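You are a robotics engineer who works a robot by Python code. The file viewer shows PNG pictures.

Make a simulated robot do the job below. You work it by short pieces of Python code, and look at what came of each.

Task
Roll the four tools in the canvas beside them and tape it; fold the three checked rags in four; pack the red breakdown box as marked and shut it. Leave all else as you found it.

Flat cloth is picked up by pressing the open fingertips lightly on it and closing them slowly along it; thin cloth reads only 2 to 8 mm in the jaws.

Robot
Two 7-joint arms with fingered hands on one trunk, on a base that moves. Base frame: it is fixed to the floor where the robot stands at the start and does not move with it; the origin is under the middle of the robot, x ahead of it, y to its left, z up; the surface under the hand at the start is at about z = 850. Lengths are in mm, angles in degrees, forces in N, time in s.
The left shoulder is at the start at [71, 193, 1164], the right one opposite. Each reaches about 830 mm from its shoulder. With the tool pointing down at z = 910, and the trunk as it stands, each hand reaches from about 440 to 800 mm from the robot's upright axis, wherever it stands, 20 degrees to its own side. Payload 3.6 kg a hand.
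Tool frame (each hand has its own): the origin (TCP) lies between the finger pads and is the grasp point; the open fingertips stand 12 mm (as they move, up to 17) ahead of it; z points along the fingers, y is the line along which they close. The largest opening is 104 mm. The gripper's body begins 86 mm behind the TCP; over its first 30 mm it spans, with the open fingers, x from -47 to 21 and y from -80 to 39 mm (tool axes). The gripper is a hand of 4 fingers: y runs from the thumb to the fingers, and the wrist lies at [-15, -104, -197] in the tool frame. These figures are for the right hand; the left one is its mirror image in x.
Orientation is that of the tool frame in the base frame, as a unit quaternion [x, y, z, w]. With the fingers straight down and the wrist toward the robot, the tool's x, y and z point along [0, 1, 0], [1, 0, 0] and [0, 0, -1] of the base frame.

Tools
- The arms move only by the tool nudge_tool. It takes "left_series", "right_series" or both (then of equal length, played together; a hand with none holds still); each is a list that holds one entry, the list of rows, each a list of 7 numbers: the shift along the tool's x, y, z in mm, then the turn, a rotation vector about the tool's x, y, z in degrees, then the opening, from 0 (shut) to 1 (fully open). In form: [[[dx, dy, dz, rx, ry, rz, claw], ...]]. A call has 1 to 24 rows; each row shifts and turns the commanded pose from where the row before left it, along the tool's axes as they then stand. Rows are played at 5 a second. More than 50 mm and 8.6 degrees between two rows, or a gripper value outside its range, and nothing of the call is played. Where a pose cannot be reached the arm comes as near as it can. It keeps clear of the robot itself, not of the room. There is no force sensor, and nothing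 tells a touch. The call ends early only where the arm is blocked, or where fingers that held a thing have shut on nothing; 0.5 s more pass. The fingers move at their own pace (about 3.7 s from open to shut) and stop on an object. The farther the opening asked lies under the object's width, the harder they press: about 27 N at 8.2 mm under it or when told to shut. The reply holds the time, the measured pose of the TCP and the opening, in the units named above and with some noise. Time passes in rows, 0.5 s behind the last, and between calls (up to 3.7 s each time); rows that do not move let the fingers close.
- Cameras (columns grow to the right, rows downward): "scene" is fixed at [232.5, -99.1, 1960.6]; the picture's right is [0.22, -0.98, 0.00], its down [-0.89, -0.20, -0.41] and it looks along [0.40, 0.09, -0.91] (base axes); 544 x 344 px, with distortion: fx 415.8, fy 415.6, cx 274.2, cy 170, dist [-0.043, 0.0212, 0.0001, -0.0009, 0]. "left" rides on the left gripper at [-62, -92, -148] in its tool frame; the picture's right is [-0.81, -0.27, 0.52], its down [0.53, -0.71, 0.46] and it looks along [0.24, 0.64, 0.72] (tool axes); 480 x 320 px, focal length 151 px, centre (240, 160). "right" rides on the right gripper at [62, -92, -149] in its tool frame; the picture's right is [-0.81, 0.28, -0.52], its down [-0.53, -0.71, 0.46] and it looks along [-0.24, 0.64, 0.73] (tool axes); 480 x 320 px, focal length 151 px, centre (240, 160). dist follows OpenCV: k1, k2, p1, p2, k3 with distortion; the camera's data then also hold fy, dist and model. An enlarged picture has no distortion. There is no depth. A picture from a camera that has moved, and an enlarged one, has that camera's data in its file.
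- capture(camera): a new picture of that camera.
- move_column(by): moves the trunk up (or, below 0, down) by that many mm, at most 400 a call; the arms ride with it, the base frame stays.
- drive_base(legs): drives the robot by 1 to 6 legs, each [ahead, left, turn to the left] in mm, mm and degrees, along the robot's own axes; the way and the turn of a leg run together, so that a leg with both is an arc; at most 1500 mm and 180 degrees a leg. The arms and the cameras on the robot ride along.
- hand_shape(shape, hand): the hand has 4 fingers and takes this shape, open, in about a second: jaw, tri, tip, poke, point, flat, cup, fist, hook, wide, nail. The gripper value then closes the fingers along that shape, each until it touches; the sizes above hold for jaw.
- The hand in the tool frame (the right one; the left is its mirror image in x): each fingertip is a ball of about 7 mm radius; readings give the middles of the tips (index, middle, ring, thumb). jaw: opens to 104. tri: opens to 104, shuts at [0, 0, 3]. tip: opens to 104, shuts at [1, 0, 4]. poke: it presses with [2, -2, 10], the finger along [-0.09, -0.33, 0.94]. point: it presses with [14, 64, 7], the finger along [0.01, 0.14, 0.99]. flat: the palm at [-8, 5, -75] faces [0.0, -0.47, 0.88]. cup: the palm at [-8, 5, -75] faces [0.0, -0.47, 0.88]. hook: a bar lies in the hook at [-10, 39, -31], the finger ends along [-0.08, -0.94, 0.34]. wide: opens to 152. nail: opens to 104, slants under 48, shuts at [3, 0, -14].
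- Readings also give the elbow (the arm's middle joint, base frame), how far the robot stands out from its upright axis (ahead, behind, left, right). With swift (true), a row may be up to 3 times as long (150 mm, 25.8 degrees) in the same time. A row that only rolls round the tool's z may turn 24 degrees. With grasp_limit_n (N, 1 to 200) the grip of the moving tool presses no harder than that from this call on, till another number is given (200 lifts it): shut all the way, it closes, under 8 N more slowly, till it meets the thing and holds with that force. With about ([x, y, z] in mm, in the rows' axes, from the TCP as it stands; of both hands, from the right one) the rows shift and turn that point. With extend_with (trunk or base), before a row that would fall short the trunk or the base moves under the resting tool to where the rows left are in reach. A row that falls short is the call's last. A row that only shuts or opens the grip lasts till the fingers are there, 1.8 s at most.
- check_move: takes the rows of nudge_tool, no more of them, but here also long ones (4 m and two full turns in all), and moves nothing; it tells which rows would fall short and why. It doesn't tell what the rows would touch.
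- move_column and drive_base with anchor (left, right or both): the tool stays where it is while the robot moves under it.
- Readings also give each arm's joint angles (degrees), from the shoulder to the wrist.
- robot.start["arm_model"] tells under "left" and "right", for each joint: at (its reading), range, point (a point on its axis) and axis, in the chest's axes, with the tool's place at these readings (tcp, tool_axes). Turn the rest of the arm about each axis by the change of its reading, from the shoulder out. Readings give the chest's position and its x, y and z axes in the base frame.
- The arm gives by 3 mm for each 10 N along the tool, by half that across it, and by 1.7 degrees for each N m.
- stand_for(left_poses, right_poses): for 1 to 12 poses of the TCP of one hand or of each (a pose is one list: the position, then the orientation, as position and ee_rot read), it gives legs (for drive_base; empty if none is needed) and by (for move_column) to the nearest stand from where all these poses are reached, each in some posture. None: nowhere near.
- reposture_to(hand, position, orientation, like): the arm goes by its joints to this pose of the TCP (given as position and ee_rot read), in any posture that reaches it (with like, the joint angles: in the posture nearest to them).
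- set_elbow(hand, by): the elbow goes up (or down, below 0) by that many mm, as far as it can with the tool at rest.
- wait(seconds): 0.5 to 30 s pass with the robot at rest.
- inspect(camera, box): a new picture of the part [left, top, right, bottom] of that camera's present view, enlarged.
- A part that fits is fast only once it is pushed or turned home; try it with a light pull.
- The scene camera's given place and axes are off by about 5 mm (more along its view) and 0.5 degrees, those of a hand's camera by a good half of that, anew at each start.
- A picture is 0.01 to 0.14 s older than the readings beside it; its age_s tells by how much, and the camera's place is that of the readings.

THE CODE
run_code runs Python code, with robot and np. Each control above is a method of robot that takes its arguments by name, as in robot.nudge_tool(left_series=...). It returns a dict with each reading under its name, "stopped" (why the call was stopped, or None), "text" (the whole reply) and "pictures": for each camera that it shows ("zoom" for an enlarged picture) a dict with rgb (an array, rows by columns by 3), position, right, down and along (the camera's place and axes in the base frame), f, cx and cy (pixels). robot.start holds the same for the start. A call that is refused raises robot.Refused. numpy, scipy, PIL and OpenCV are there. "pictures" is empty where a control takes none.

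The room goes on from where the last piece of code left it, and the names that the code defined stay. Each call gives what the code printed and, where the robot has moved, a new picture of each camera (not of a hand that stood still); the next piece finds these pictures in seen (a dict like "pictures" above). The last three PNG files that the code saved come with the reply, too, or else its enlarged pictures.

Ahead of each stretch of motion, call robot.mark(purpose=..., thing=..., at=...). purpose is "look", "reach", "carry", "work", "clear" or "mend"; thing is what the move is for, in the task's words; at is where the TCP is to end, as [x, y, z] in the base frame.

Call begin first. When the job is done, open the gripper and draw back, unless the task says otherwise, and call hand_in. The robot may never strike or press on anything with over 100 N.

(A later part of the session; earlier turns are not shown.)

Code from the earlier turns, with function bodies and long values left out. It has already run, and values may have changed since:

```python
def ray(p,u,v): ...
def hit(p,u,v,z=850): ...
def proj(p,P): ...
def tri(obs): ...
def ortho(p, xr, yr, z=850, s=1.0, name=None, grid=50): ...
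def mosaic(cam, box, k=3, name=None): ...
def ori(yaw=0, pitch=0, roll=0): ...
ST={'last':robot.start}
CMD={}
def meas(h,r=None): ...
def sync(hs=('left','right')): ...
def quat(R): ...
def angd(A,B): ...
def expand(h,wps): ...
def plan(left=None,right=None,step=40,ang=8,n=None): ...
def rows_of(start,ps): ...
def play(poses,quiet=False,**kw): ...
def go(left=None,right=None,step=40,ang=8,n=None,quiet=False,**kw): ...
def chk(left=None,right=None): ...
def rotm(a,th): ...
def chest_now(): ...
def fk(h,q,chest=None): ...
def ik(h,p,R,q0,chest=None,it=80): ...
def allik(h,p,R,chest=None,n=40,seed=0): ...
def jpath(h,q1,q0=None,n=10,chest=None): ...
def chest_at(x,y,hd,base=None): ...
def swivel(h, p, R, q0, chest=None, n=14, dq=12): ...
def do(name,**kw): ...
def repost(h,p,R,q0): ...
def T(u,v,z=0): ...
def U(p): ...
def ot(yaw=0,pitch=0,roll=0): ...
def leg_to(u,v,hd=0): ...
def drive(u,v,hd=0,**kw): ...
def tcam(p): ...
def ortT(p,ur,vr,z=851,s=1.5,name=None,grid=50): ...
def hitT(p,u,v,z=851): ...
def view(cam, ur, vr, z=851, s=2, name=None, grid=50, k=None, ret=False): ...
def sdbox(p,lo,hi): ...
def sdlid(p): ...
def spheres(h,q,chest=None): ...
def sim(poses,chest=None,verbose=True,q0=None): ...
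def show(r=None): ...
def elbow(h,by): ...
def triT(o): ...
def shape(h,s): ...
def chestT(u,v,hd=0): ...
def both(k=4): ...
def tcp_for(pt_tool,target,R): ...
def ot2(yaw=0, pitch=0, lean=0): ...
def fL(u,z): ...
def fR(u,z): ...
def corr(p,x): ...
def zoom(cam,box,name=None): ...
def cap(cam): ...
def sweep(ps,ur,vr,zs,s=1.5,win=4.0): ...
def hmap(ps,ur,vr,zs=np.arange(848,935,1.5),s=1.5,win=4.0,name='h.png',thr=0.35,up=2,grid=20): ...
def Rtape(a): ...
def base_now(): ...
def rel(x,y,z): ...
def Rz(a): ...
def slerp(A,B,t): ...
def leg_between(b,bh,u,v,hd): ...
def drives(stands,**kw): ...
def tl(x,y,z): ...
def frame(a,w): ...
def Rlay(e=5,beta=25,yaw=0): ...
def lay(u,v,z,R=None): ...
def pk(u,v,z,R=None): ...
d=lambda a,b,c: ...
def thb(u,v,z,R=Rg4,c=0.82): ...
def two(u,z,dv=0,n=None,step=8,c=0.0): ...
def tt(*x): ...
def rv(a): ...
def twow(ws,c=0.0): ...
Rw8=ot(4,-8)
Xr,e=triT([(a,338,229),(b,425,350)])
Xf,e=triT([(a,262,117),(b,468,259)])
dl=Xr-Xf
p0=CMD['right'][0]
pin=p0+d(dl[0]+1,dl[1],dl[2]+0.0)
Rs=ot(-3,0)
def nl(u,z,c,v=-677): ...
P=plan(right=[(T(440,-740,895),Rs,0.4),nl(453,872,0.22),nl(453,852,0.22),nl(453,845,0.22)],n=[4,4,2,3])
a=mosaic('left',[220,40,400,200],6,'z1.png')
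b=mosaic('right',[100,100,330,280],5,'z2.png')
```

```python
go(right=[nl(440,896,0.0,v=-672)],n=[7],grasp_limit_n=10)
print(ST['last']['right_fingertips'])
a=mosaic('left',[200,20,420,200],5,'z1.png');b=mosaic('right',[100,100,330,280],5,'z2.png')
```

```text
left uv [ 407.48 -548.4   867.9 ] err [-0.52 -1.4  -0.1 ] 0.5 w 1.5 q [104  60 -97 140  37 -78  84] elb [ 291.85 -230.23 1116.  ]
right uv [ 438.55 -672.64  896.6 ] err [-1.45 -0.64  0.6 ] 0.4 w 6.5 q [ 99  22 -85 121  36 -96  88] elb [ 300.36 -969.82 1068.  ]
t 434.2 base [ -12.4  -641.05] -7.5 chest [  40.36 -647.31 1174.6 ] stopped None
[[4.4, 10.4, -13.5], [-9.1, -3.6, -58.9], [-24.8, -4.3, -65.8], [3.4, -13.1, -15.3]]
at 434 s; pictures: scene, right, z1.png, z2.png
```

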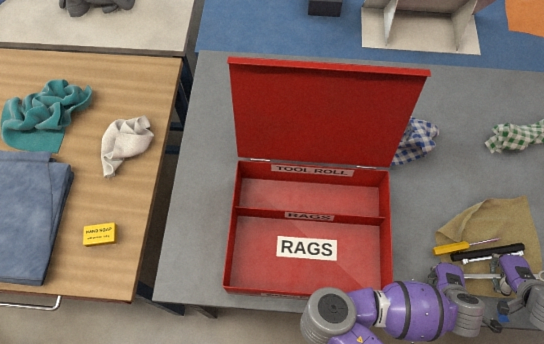

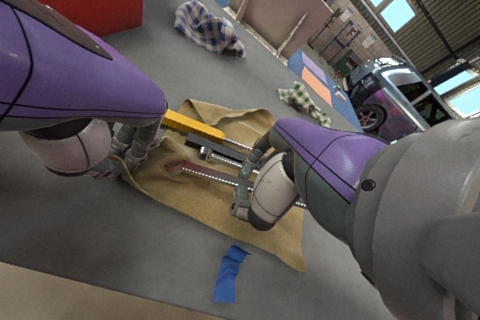

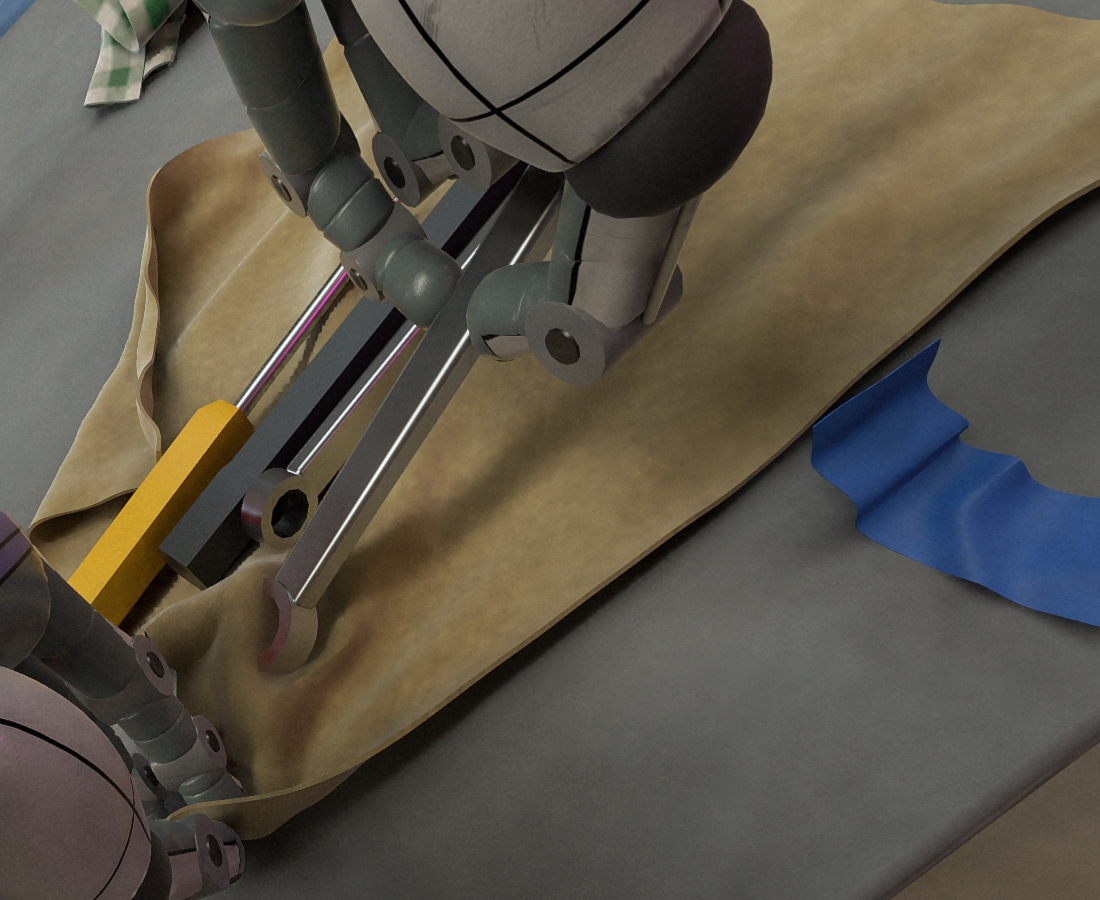

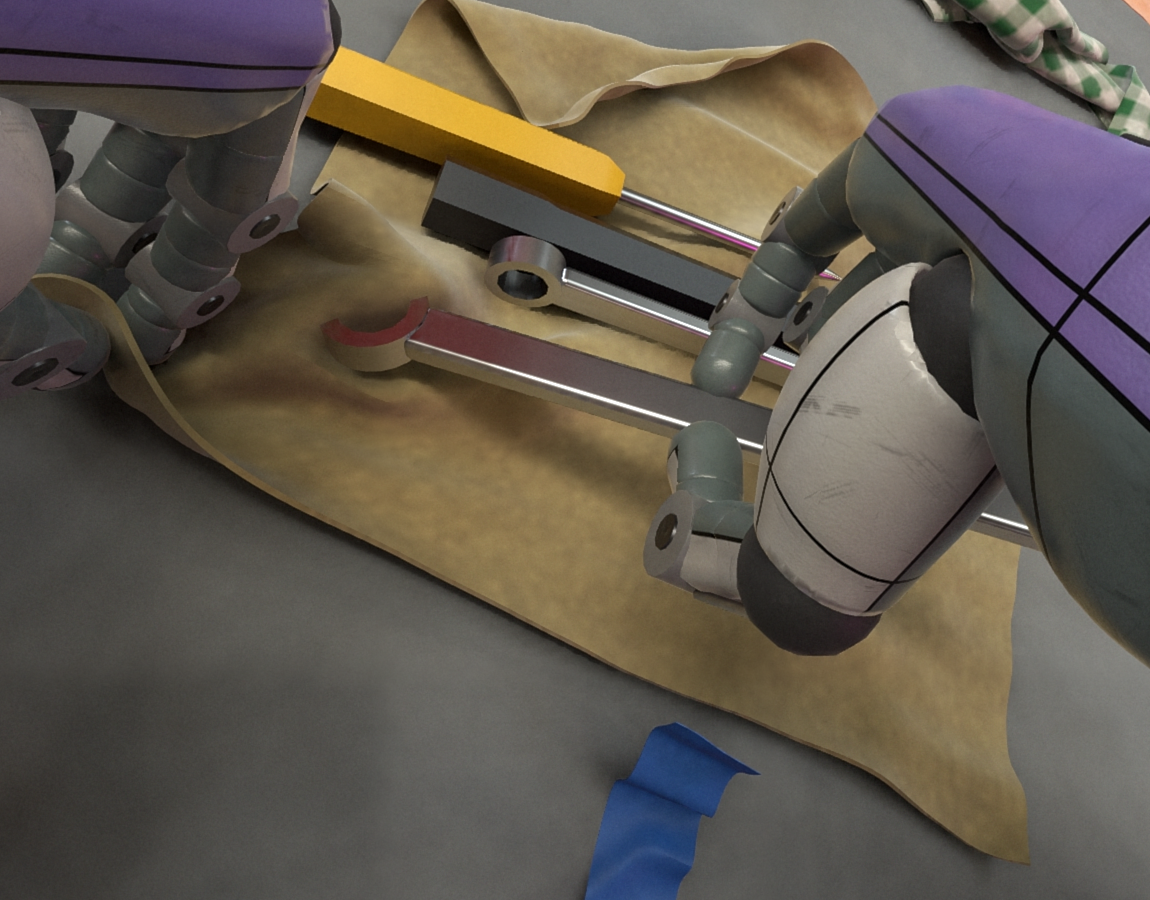

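```python
Rs2=ot(2,0)
robot.mark(purpose='carry',thing='spanner',at=list(T(464,-678,845)))
P=plan(right=[(T(460,-679,866),Rs2,0.0),(T(464,-680,846),Rs2,0.0),(T(462,-680,846),Rs2,0.16),(T(462,-682,880),Rs2,0.2)],n=[5,4,4,2]);play(P)
m=view('scene',(380,690),(-850,-530),858,3,'s.png',grid=20);b=mosaic('right',[80,60,330,290],4,'z2.png')
```

```text
left uv [ 407.38 -548.38  867.8 ] err [-0.62 -1.38 -0.2 ] 0.5 w 1.5 q [104  60 -98 140  36 -77  84] elb [ 291.85 -230.23 1117.  ]
right uv [ 460.47 -682.83  880.4 ] err [-1.53 -0.83  0.4 ] 0.2 w 20.6 q [ 99  25 -87 117  35 -87  81] elb [ 293.17 -983.9  1071.  ]
t 438.2 base [ -12.4  -641.05] -7.5 chest [  39.86 -647.24 1176.2 ] stopped None
at 438 s; pictures: scene, right, s.png, z2.png
```

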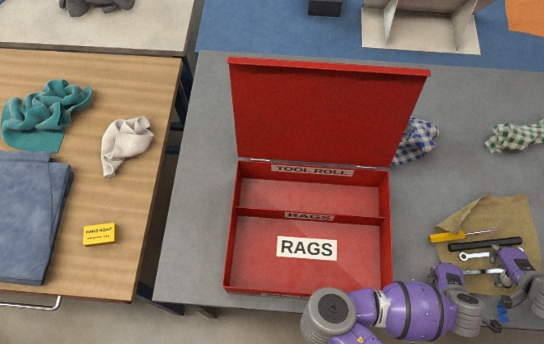

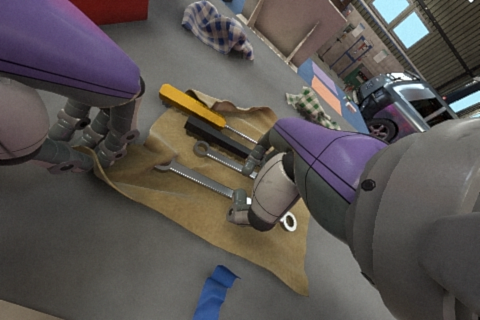

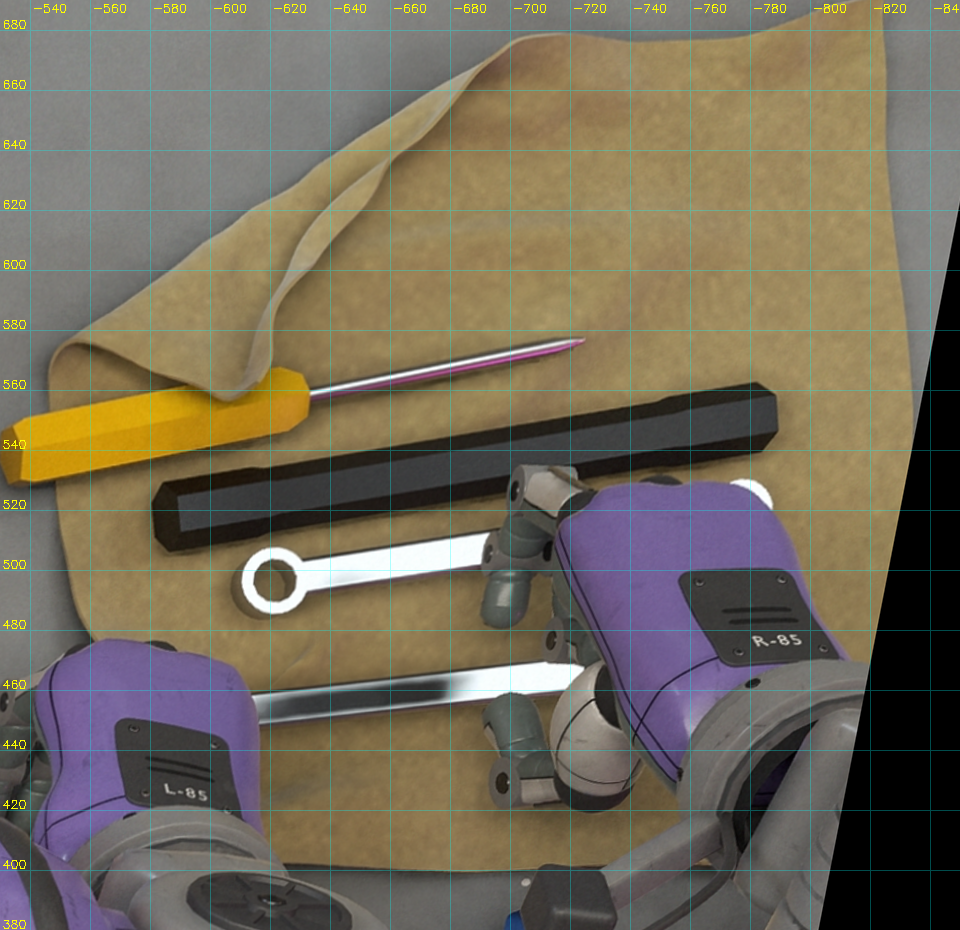

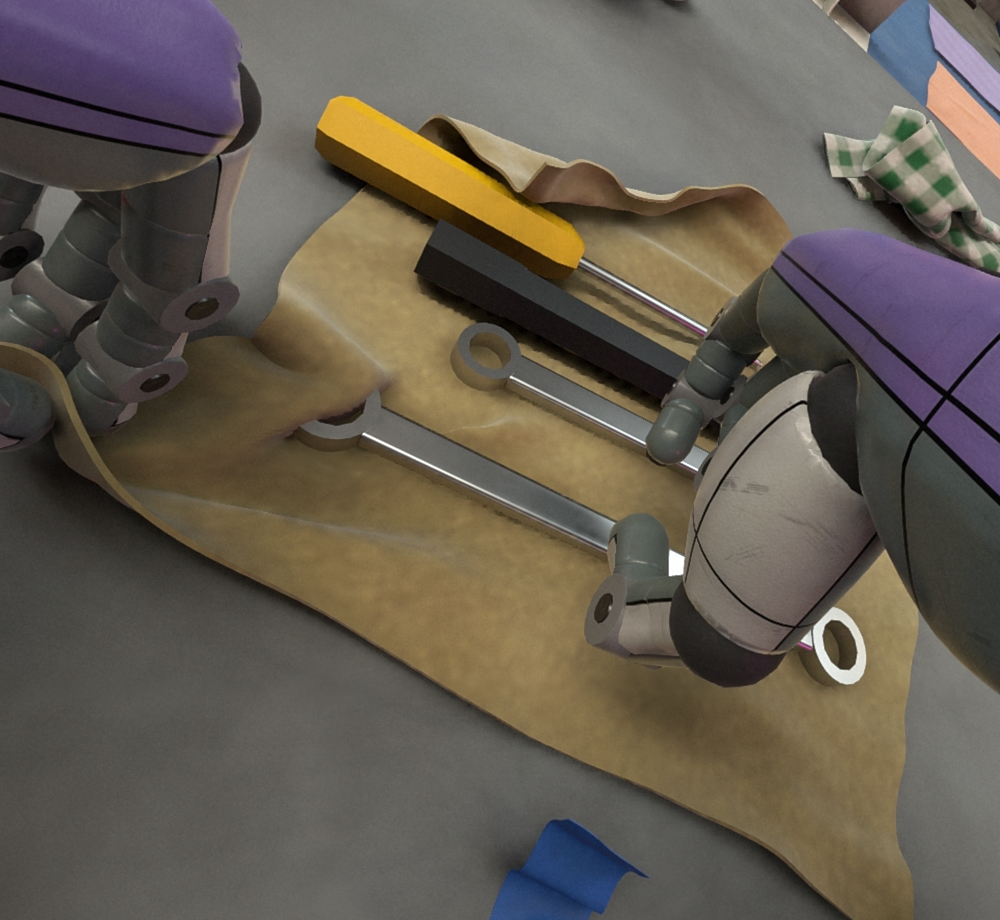

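```python
Rs=ot(11,0)
robot.mark(purpose='reach',thing='screwdriver',at=list(T(566,-668,863)))
go(right=[(T(510,-690,915),ot(6,0),0.2)],n=[2],quiet=True)
shape('right','jaw')
P=plan(right=[(T(569,-668,895),Rs,0.17)],n=[12]);sim(P);play(P)
print(ST['last']['right_fingertips'])
m2=view('right',(480,680),(-820,-540),860,4,'s2.png',grid=20);m=view('scene',(380,700),(-850,-520),858,3,'s.png',grid=20)
```

```text
right jaw 93.7 [[4.7, 58.8, 2.9], [-10.8, 53.4, 3.5], [-27.4, 49.6, 2.1], [1.0, -57.6, 2.2]]
right rows 12 fail None {'box': (216, 'cam', 11), 'lid': (261, 'palm', 11), 'table': (77, 'palm', 11)} q [103.01  18.   -83.25  90.33  45.   -70.23  57.49] elb [ 315.71 -948.13 1089.7 ]
arm-arm 74 0
left uv [ 407.48 -548.4   867.9 ] err [-0.52 -1.4  -0.1 ] 0.5 w 1.5 q [104  60 -98 140  36 -77  84] elb [ 291.85 -230.23 1117.  ]
right uv [ 567.42 -668.47  894.6 ] err [-1.58 -0.47 -0.4 ] 0.2 w 20.2 q [103  18 -84  90  45 -70  58] elb [ 315.66 -948.87 1090.  ]
t 443.0 base [ -12.4  -641.05] -7.5 chest [  39.86 -647.24 1176.4 ] stopped None
[[6.3, 16.5, 4.0], [-11.3, 16.7, 4.0], [-28.8, 17.5, 0.6], [-0.7, -19.0, 3.4]]
at 443 s; pictures: scene, right, s2.png, s.png
```

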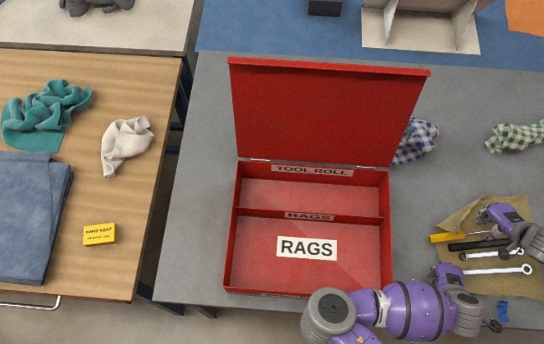

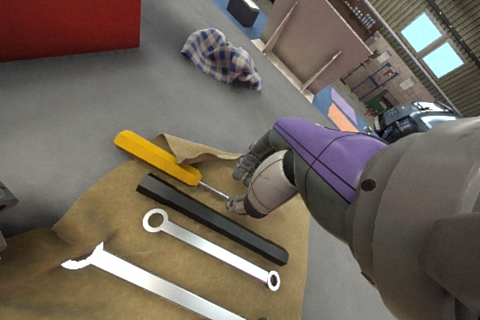

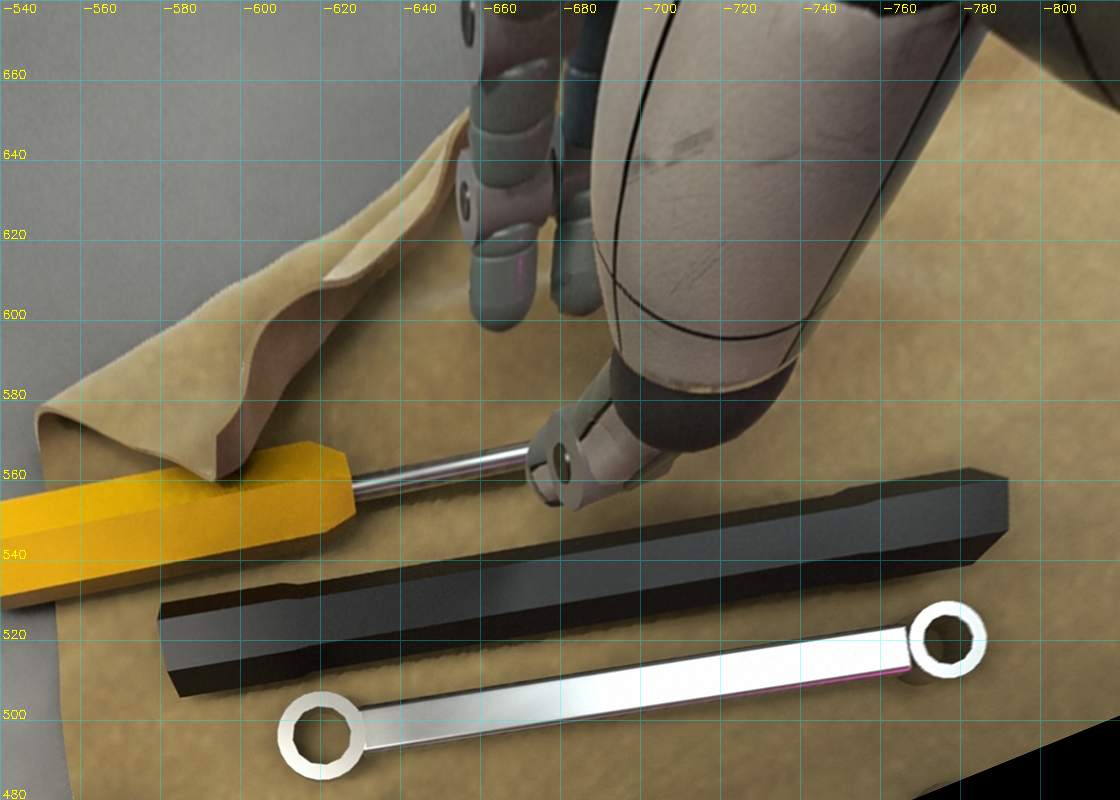

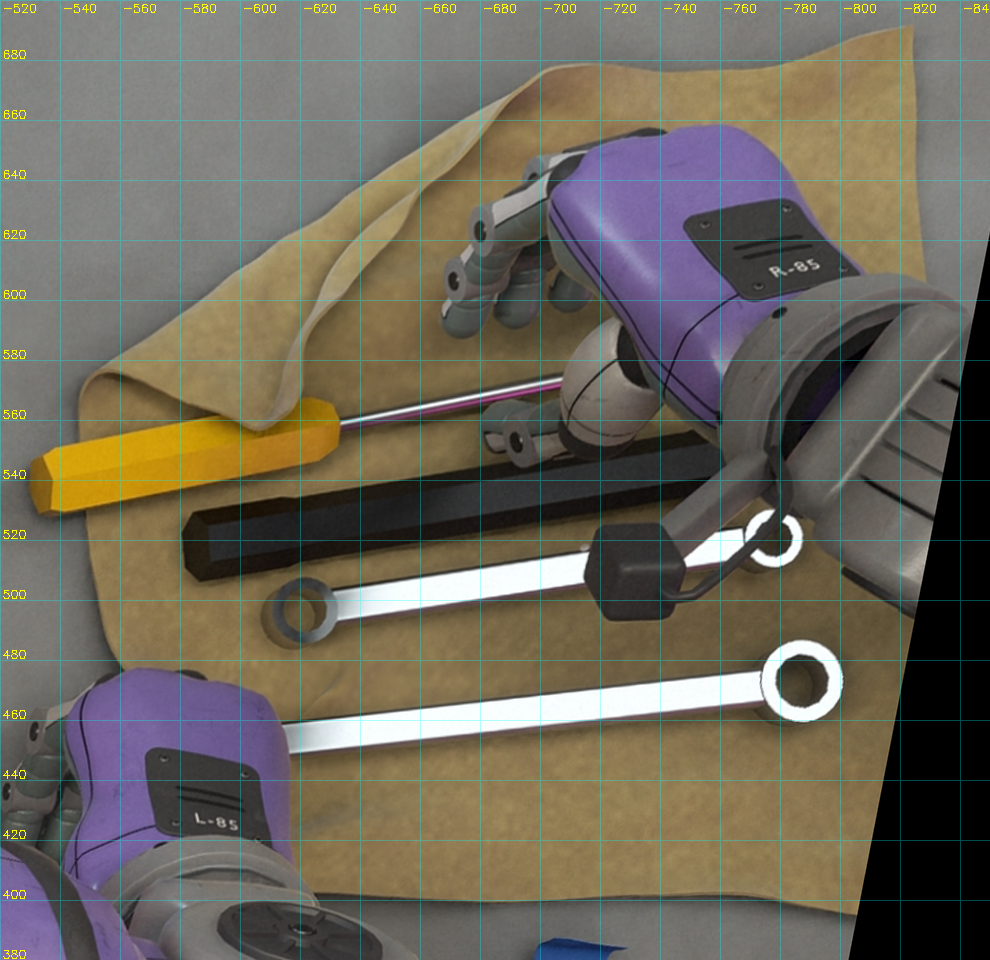

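```python
import inspect as _i
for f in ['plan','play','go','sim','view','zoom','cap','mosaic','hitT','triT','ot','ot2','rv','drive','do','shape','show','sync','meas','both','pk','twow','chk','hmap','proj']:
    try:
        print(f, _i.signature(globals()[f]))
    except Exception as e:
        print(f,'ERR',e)
show()
print(CMD)
```

```text
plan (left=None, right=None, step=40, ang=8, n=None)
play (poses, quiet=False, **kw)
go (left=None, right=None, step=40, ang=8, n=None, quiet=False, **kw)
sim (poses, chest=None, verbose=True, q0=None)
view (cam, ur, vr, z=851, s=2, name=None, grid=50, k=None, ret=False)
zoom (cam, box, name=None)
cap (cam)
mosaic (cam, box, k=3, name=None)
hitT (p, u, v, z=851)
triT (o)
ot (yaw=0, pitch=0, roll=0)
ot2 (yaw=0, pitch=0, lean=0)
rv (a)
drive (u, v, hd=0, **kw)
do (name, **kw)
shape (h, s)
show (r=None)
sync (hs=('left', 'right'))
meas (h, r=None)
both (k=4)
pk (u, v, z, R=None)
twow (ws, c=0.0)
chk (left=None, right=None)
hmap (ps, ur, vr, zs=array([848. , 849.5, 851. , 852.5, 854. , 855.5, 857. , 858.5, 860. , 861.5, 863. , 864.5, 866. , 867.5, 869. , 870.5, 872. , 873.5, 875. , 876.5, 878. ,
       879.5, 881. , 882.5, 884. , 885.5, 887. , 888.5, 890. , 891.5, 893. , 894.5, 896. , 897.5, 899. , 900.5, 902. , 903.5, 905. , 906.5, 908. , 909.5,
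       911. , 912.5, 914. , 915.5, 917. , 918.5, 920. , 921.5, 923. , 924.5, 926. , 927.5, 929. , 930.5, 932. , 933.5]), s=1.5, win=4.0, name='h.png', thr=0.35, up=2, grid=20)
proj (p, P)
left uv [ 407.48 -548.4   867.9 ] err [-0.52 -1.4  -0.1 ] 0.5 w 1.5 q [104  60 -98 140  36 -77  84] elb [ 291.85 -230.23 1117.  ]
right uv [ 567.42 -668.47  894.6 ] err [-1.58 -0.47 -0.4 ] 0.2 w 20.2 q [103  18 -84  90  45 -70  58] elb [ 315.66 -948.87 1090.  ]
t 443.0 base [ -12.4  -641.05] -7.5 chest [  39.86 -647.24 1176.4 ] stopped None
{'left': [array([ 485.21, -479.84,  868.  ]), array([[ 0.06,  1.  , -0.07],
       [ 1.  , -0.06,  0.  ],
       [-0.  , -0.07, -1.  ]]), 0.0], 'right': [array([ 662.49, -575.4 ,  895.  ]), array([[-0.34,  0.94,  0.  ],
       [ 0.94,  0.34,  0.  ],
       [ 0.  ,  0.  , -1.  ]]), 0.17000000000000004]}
at 443 s; pictures: none, as the robot has not moved
```

```python
view('scene',(320,760),(-900,-460),z=855,s=2,name='a.png')
p=cap('right')
from PIL import Image
Image.fromarray(p['rgb']).resize((960,640),Image.LANCZOS).save('b.png')
p=cap('scene')
Image.fromarray(p['rgb']).resize((1088,688),Image.LANCZOS).save('c.png')
```

```text
at 443 s; pictures: a.png, b.png, c.png
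```

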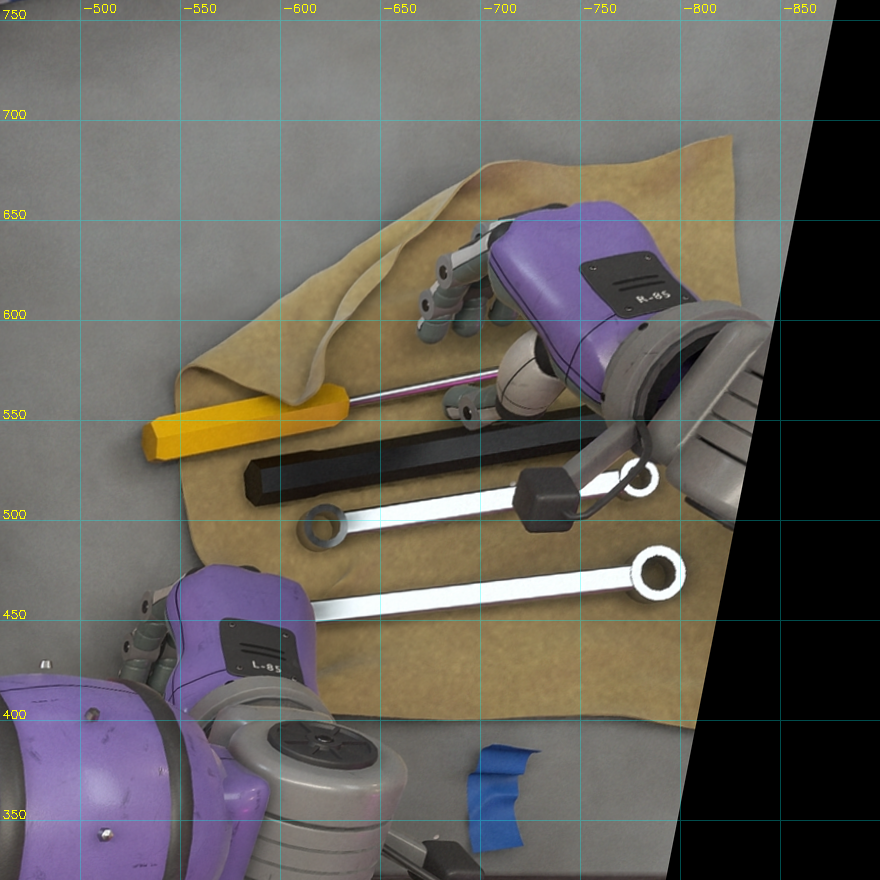

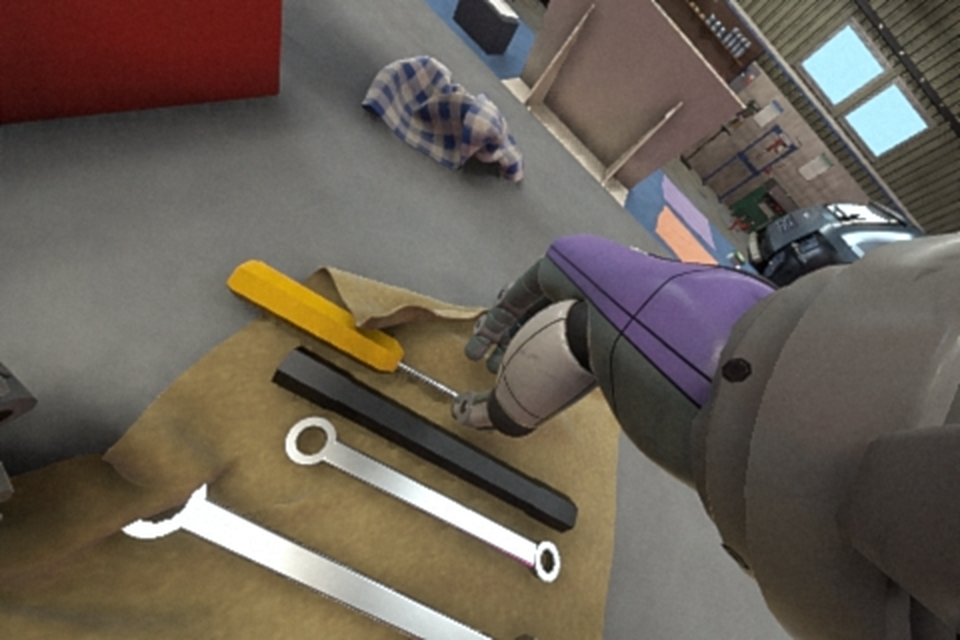

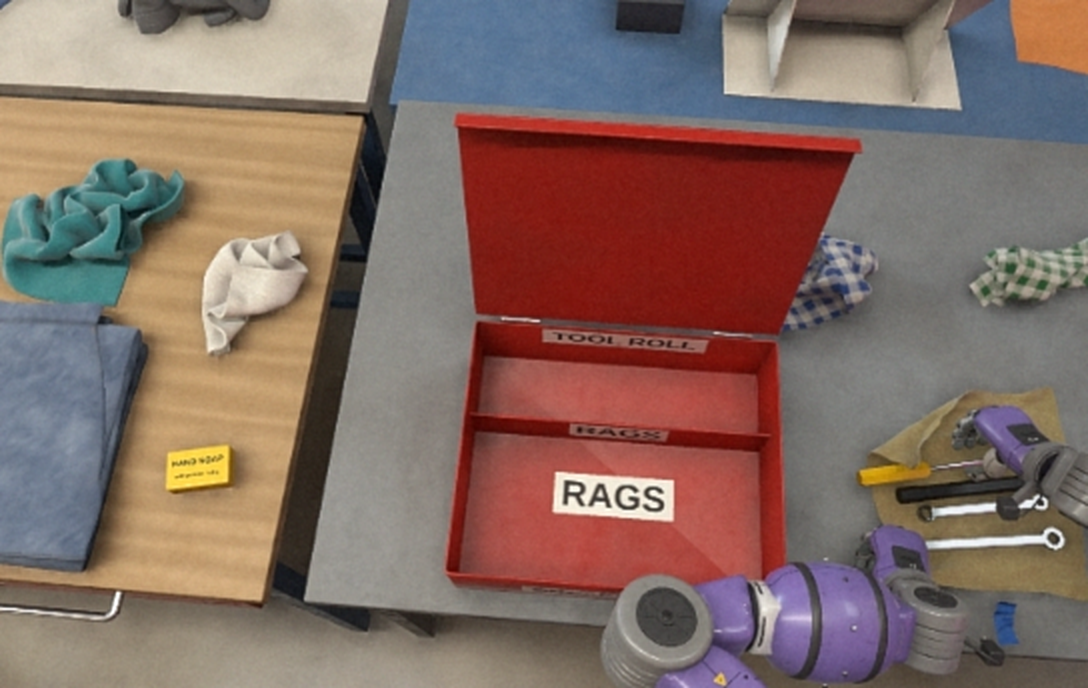

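```python
Rs=ot(11,0)
robot.mark(purpose='reach',thing='screwdriver',at=list(map(float,T(567.5,-668,864))))
P=plan(right=[(T(569,-668,875),Rs,0.17),(T(568.5,-668,864),Rs,0.17)],step=[20,6])
s=sim(P)
play(P,grasp_limit_n=14)
go(right=[(T(567.5,-668,864),Rs,0.0)],n=1,grasp_limit_n=14)
m=mosaic('right',[60,100,330,300],4,'b.png')
```

```text
right rows 3 fail None {'box': (208, 'cam', 2), 'lid': (263, 'palm', 0), 'table': (46, 'palm', 2)} q [100.31  17.66 -85.07  88.63  42.15 -67.22  58.35] elb [ 312.17 -945.75 1075.09]
arm-arm 61 2
left uv [ 407.48 -548.4   867.9 ] err [-0.52 -1.4  -0.1 ] 0.5 w 1.5 q [104  60 -98 140  36 -77  84] elb [ 291.85 -230.23 1117.  ]
right uv [ 566.97 -668.09  863.7 ] err [-1.53 -0.09 -0.3 ] 0.2 w 18.9 q [100  18 -85  89  42 -68  58] elb [ 311.16 -945.16 1073.  ]
t 444.1 base [ -12.4  -641.05] -7.5 chest [  39.86 -647.24 1176.4 ] stopped None
left uv [ 407.38 -548.38  867.9 ] err [-0.62 -1.38 -0.1 ] 0.5 w 1.5 q [104  60 -98 140  36 -77  84] elb [ 291.85 -230.23 1117.  ]
right uv [ 565.82 -668.33  863.8 ] err [-1.68 -0.33 -0.2 ] 0.2 w 8.2 q [100  18 -85  89  42 -68  58] elb [ 311.01 -946.15 1073.  ]
t 445.0 base [ -12.4  -641.05] -7.5 chest [  39.86 -647.24 1176.4 ] stopped None
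at 445 s; pictures: scene, right, b.png
```

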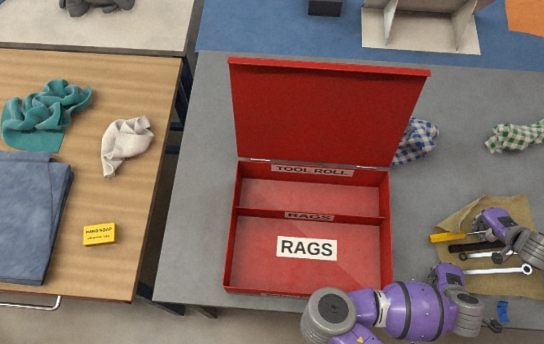

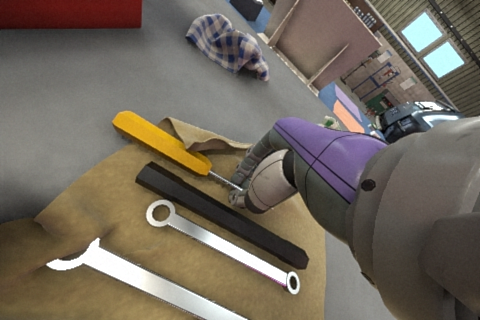

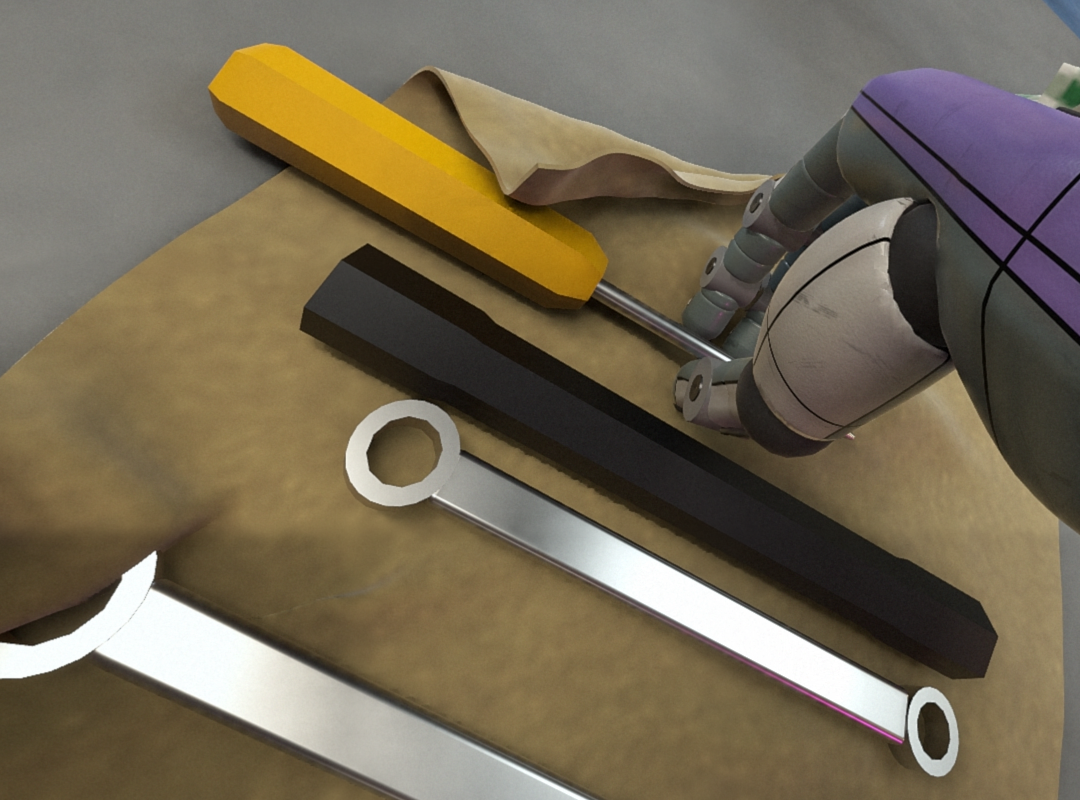

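```python
Rs2=ot(10,0)
robot.mark(purpose='carry',thing='screwdriver',at=list(map(float,T(568,-720,865))))
P=plan(right=[(T(568,-672,868),Rs,0.0),(T(569,-700,869),Rs2,0.0),(T(568,-720,866),Rs2,0.0)],step=[6,12,10])
s=sim(P)
play(P,grasp_limit_n=14)
view('scene',(320,760),(-900,-460),z=858,s=2,name='a.png')
m=mosaic('right',[40,90,330,300],4,'b.png')
```

```text
right rows 7 fail None {'box': (213, 'cam', 0), 'lid': (267, 'palm', 0), 'table': (48, 'palm', 6)} q [ 99.84  25.46 -83.81  92.71  43.57 -65.73  55.67] elb [ 294.93 -984.78 1077.09]
arm-arm 66 0
left uv [ 407.49 -548.3   867.9 ] err [-0.51 -1.3  -0.1 ] 0.5 w 1.5 q [104  60 -98 140  36 -78  84] elb [ 291.85 -230.23 1116.  ]
right uv [ 566.2  -720.67  865.7 ] err [-1.8  -0.67 -0.3 ] 0.4 w 0.0 q [101  26 -84  93  44 -66  56] elb [ 294.85 -986.18 1079.  ]
t 447.0 base [ -12.4  -641.05] -7.5 chest [  40.17 -647.18 1175.3 ] stopped None
at 447 s; pictures: scene, right, a.png, b.png
```

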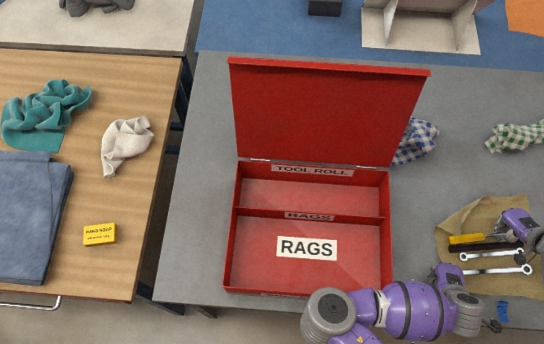

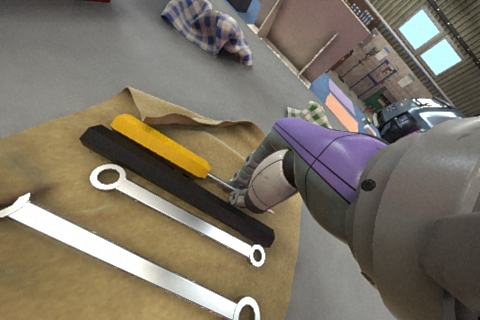

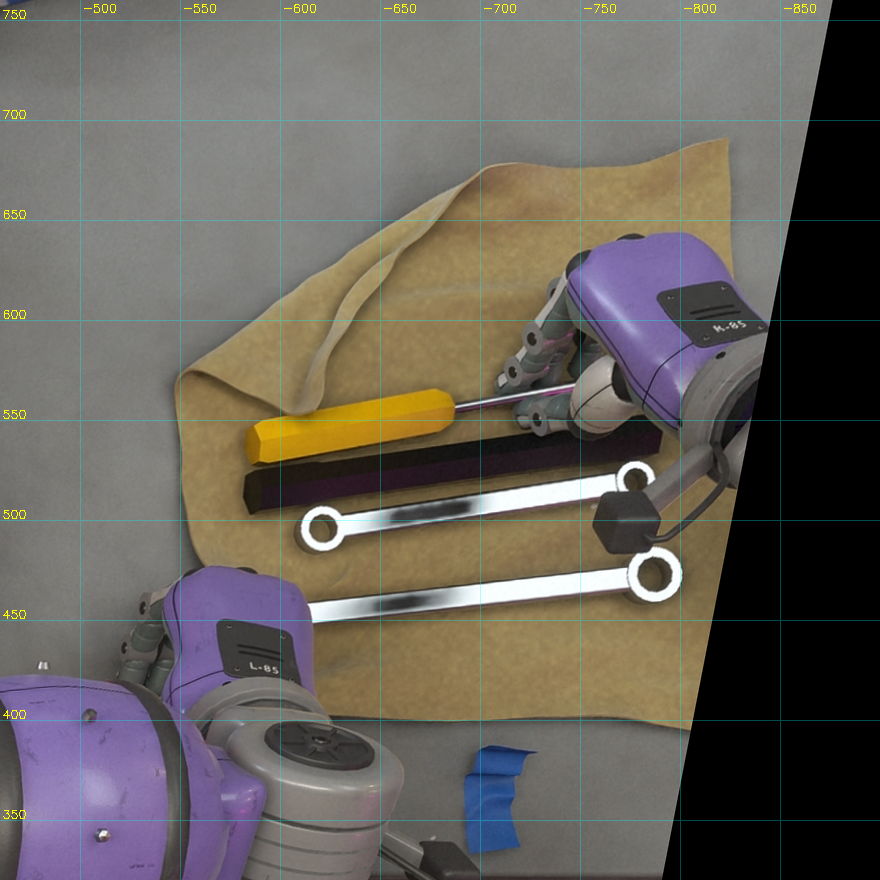

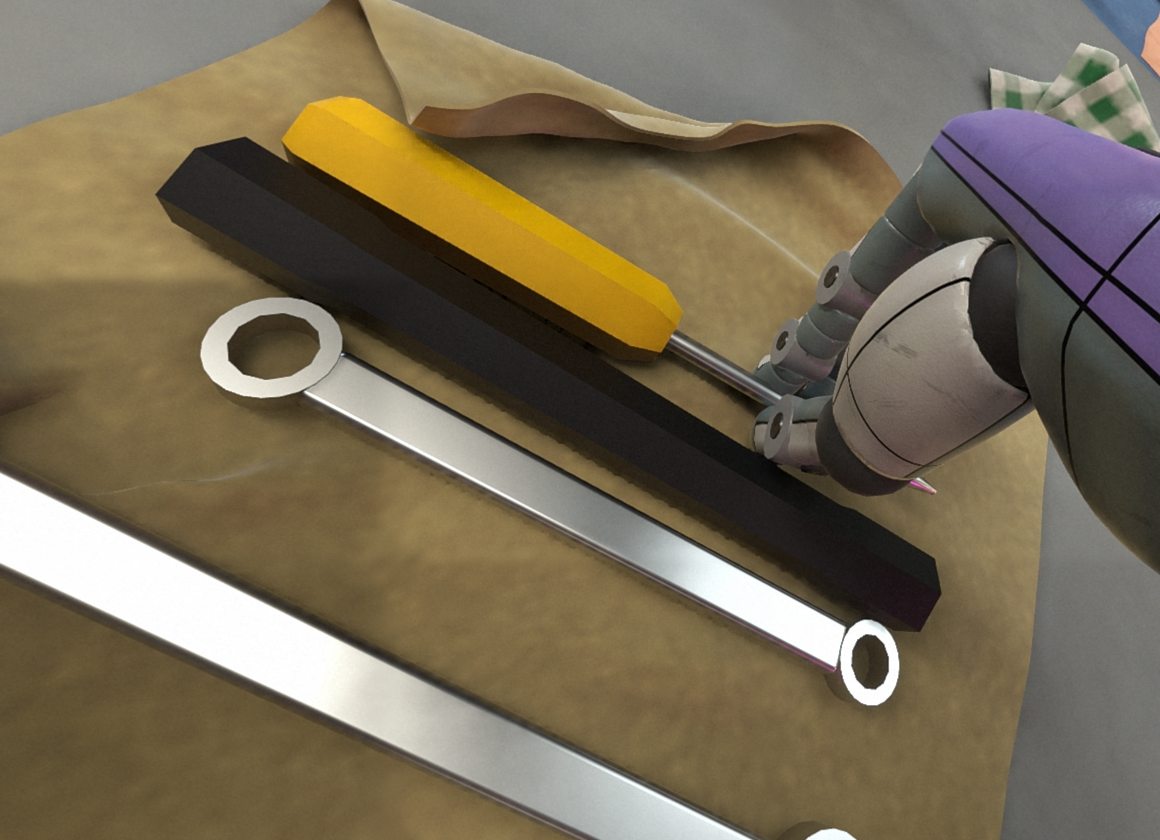

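```python
mr=mosaic('right',[100,75,280,165],6,'b.png')
ms=mosaic('scene',[425,180,535,260],6,'a.png')
print(mr['rgb'].shape,ms['rgb'].shape)
```

```text
(540, 1080, 3) (480, 660, 3)
at 447 s; pictures: b.png, a.png
```

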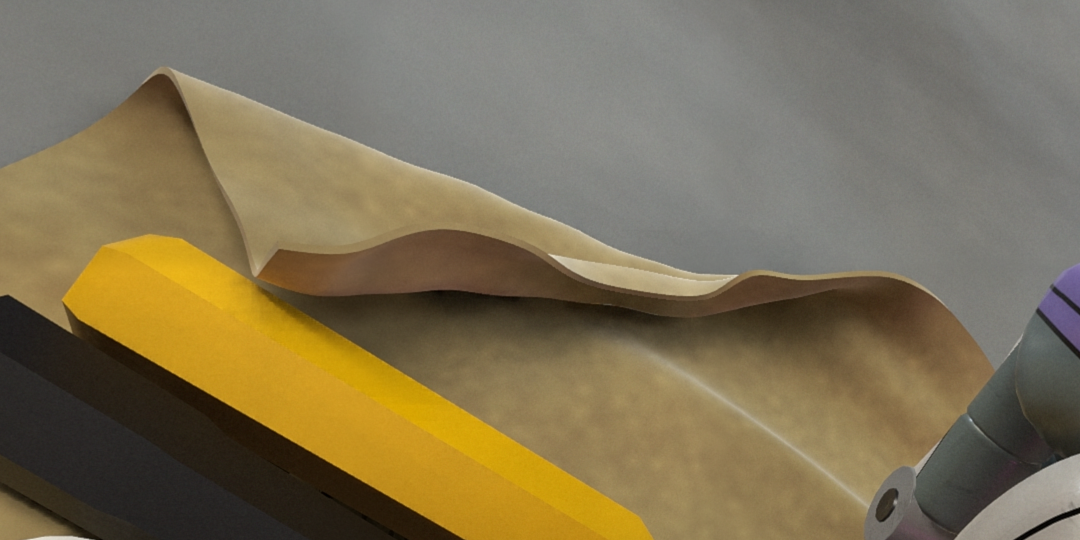

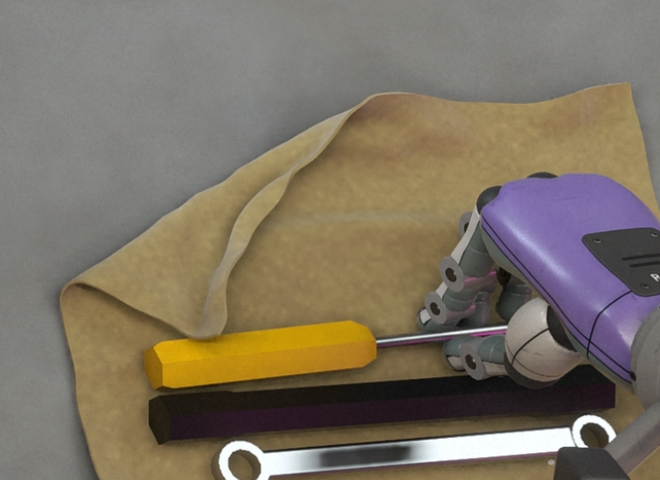

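```python
def curve3(pa,ca,pb,cb,n=60):
    # for each point of curve a find the point on curve b with the least ray gap
    cb=np.array(cb,float);t=np.linspace(0,len(cb)-1,n*len(cb)//4)
    B=np.c_[np.interp(t,range(len(cb)),cb[:,0]),np.interp(t,range(len(cb)),cb[:,1])]
    for a in ca:
        best=None
        for b in B:
            X,e=triT([(pa,a[0],a[1]),(pb,b[0],b[1])])
            ee=float(np.sum(np.abs(e)))
            if 845<X[2]<930 and (best is None or ee<best[0]): best=(ee,X,b)
        print(a,None if best is None else (round(best[0],1),np.round(best[1],1),np.round(best[2])))
curve3(mr,[(280,250),(340,249),(440,231),(550,255),(690,297),(755,272),(880,273)],ms,[(205,335),(208,300),(222,258),(235,225),(262,188),(300,168),(330,143),(352,110),(375,95)])
print(triT([(mr,165,70),(ms,63,288)]))
print(triT([(mr,255,275),(ms,205,340)]))
```

```text
(280, 250) (0.4, array([ 549.6, -601.6,  880.8]), array([205., 331.]))
(340, 249) (0.4, array([ 559.1, -604.5,  878.1]), array([207., 312.]))
(440, 231) (0.4, array([ 576.4, -610.3,  878.5]), array([217., 274.]))
(550, 255) (0.4, array([ 596.9, -621.9,  870.9]), array([230., 237.]))
(690, 297) (0.2, array([ 625.7, -644.1,  860.6]), array([262., 188.]))
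(755, 272) (0.2, array([ 629.2, -652.9,  876.9]), array([296., 170.]))
(880, 273) (0.2, array([ 651.2, -674.1,  884.4]), array([344., 122.]))
(array([ 573.97, -549.52,  860.4 ]), array([2.7, 2.7]))
(array([ 545.59, -601.89,  878.08]), array([0.4, 0.4]))
at 447 s; pictures: none, as the robot has not moved
```

```python
Rl=ot(66,0)
robot.mark(purpose='clear',thing='screwdriver',at=list(map(float,T(570,-715,900))))
P=plan(right=[(T(569.5,-720,865),Rs2,0.16),(T(570,-720,880),Rs2,0.17),(T(571,-712,903),ot(16,0),0.2),(T(576,-625,905),ot(60,0),0.25),(T(577,-610,895),Rl,0.25)],step=[40,8,25,35,25],ang=8.4)
s=sim(P)
P2=plan(right=[(T(577,-610,877),Rl,0.25),(T(600,-602,905),ot(55,0),0),(T(645,-585,900),ot(25,0),0),(T(668,-576,870),ot(5,0),0)])
s2=sim({'right':P['right']+P2['right'][-8:]})
```

```text
right rows 11 fail None {'box': (169, 'palm', 10), 'lid': (187, 'palm', 10), 'table': (47, 'palm', 0)} q [104.39   9.29 -80.14  65.18  88.06 -56.26 -23.16] elb [ 330.89 -902.77 1095.42]
arm-arm 104 0
right rows 19 fail None {'box': (111, 'cam', 18), 'lid': (152, 'palm', 18), 'table': (47, 'palm', 0)} q [107.53 -16.04 -91.44  32.03  57.08 -53.66  46.31] elb [ 331.13 -765.31 1110.47]
arm-arm 92 18
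at 447 s; pictures: none, as the robot has not moved
```

```python
P=plan(right=[(T(569.5,-720,865),Rs2,0.16),(T(570,-720,880),Rs2,0.17),(T(571,-712,903),ot(16,0),0.2)],step=[40,8,25],ang=8.4)
play(P,quiet=True)
robot.mark(purpose='reach',thing='canvas (far left corner)',at=list(map(float,T(577,-610,877))))
go(right=[(T(576,-625,908),ot(60,0),0.25),(T(577,-610,897),Rl,0.25)],step=[35,25],ang=8.4)
mr=mosaic('right',[90,110,330,270],4,'b.png')
ms=mosaic('scene',[425,180,535,260],6,'a.png')
```

```text
left uv [ 407.48 -548.4   867.9 ] err [-0.52 -1.4  -0.1 ] 0.5 w 1.5 q [104  60 -98 140  36 -77  84] elb [ 291.85 -230.23 1117.  ]
right uv [ 576.57 -611.29  896.7 ] err [-0.43 -1.29 -0.3 ] 0.3 w 24.6 q [104   9 -80  65  88 -57 -23] elb [ 330.6 -903.6 1095. ]
t 450.8 base [ -12.4  -641.05] -7.5 chest [  39.85 -647.34 1176.1 ] stopped None
at 451 s; pictures: scene, right, b.png, a.png
```

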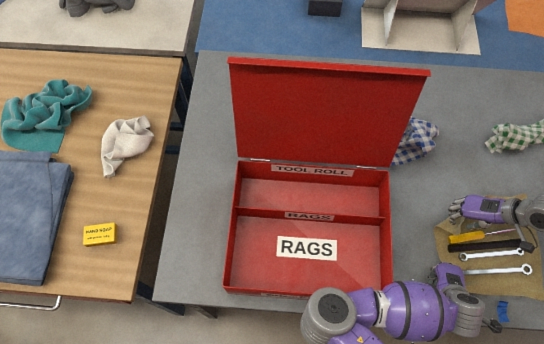

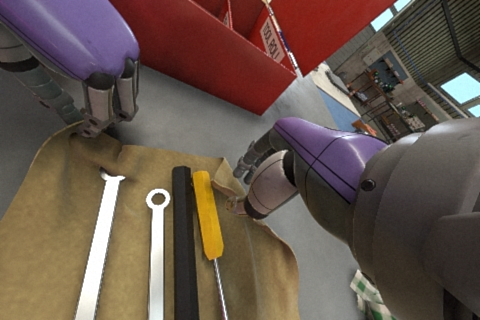

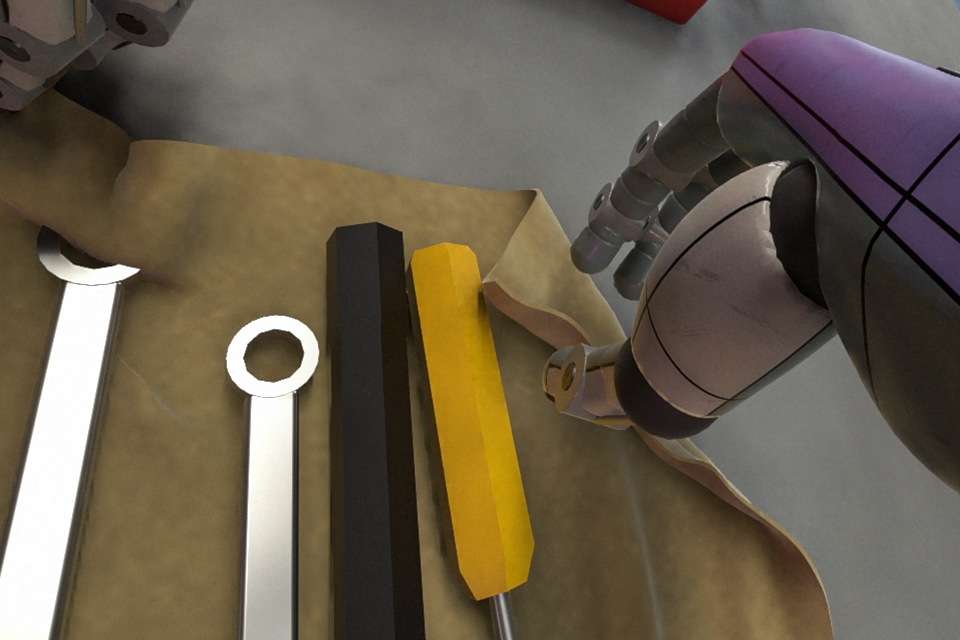

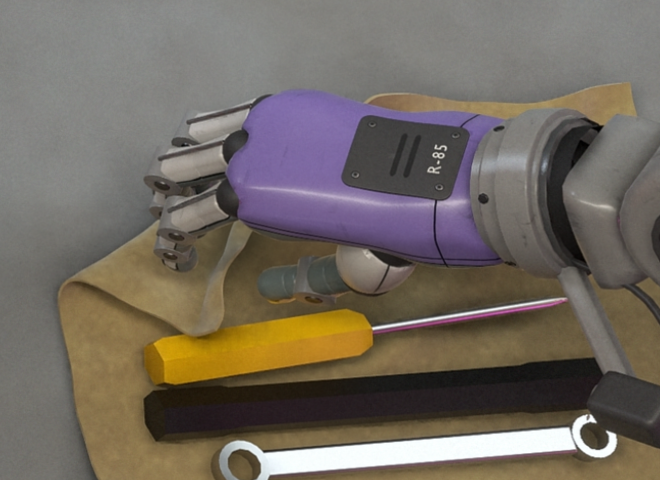

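```python
go(right=[(T(577,-609,872),Rl,0.25)],step=10,quiet=True,grasp_limit_n=12)
go(right=[(T(577,-609,872),Rl,0.0)],n=1,quiet=True,grasp_limit_n=12)
robot.mark(purpose='work',thing='canvas (far left corner)',at=list(map(float,T(664,-578,872))))
go(right=[(T(582,-607,888),ot(64,0),0.0),(T(605,-599,903),ot(52,0),0.0)],step=14)
mr=mosaic('right',[90,110,330,270],4,'b.png')
ms=mosaic('scene',[425,180,535,260],6,'a.png')
```

```text
left uv [ 407.39 -548.28  867.8 ] err [-0.61 -1.28 -0.2 ] 0.5 w 1.5 q [104  60 -98 140  36 -77  84] elb [ 291.85 -230.23 1117.  ]
right uv [ 603.88 -599.95  902.3 ] err [-1.12 -0.95 -0.7 ] 0.5 w 0.0 q [106   6 -83  62  80 -53  -6] elb [ 336.26 -886.25 1106.  ]
t 455.5 base [ -12.4  -641.05] -7.5 chest [  39.96 -647.25 1175.9 ] stopped None
at 456 s; pictures: scene, right, b.png, a.png
```

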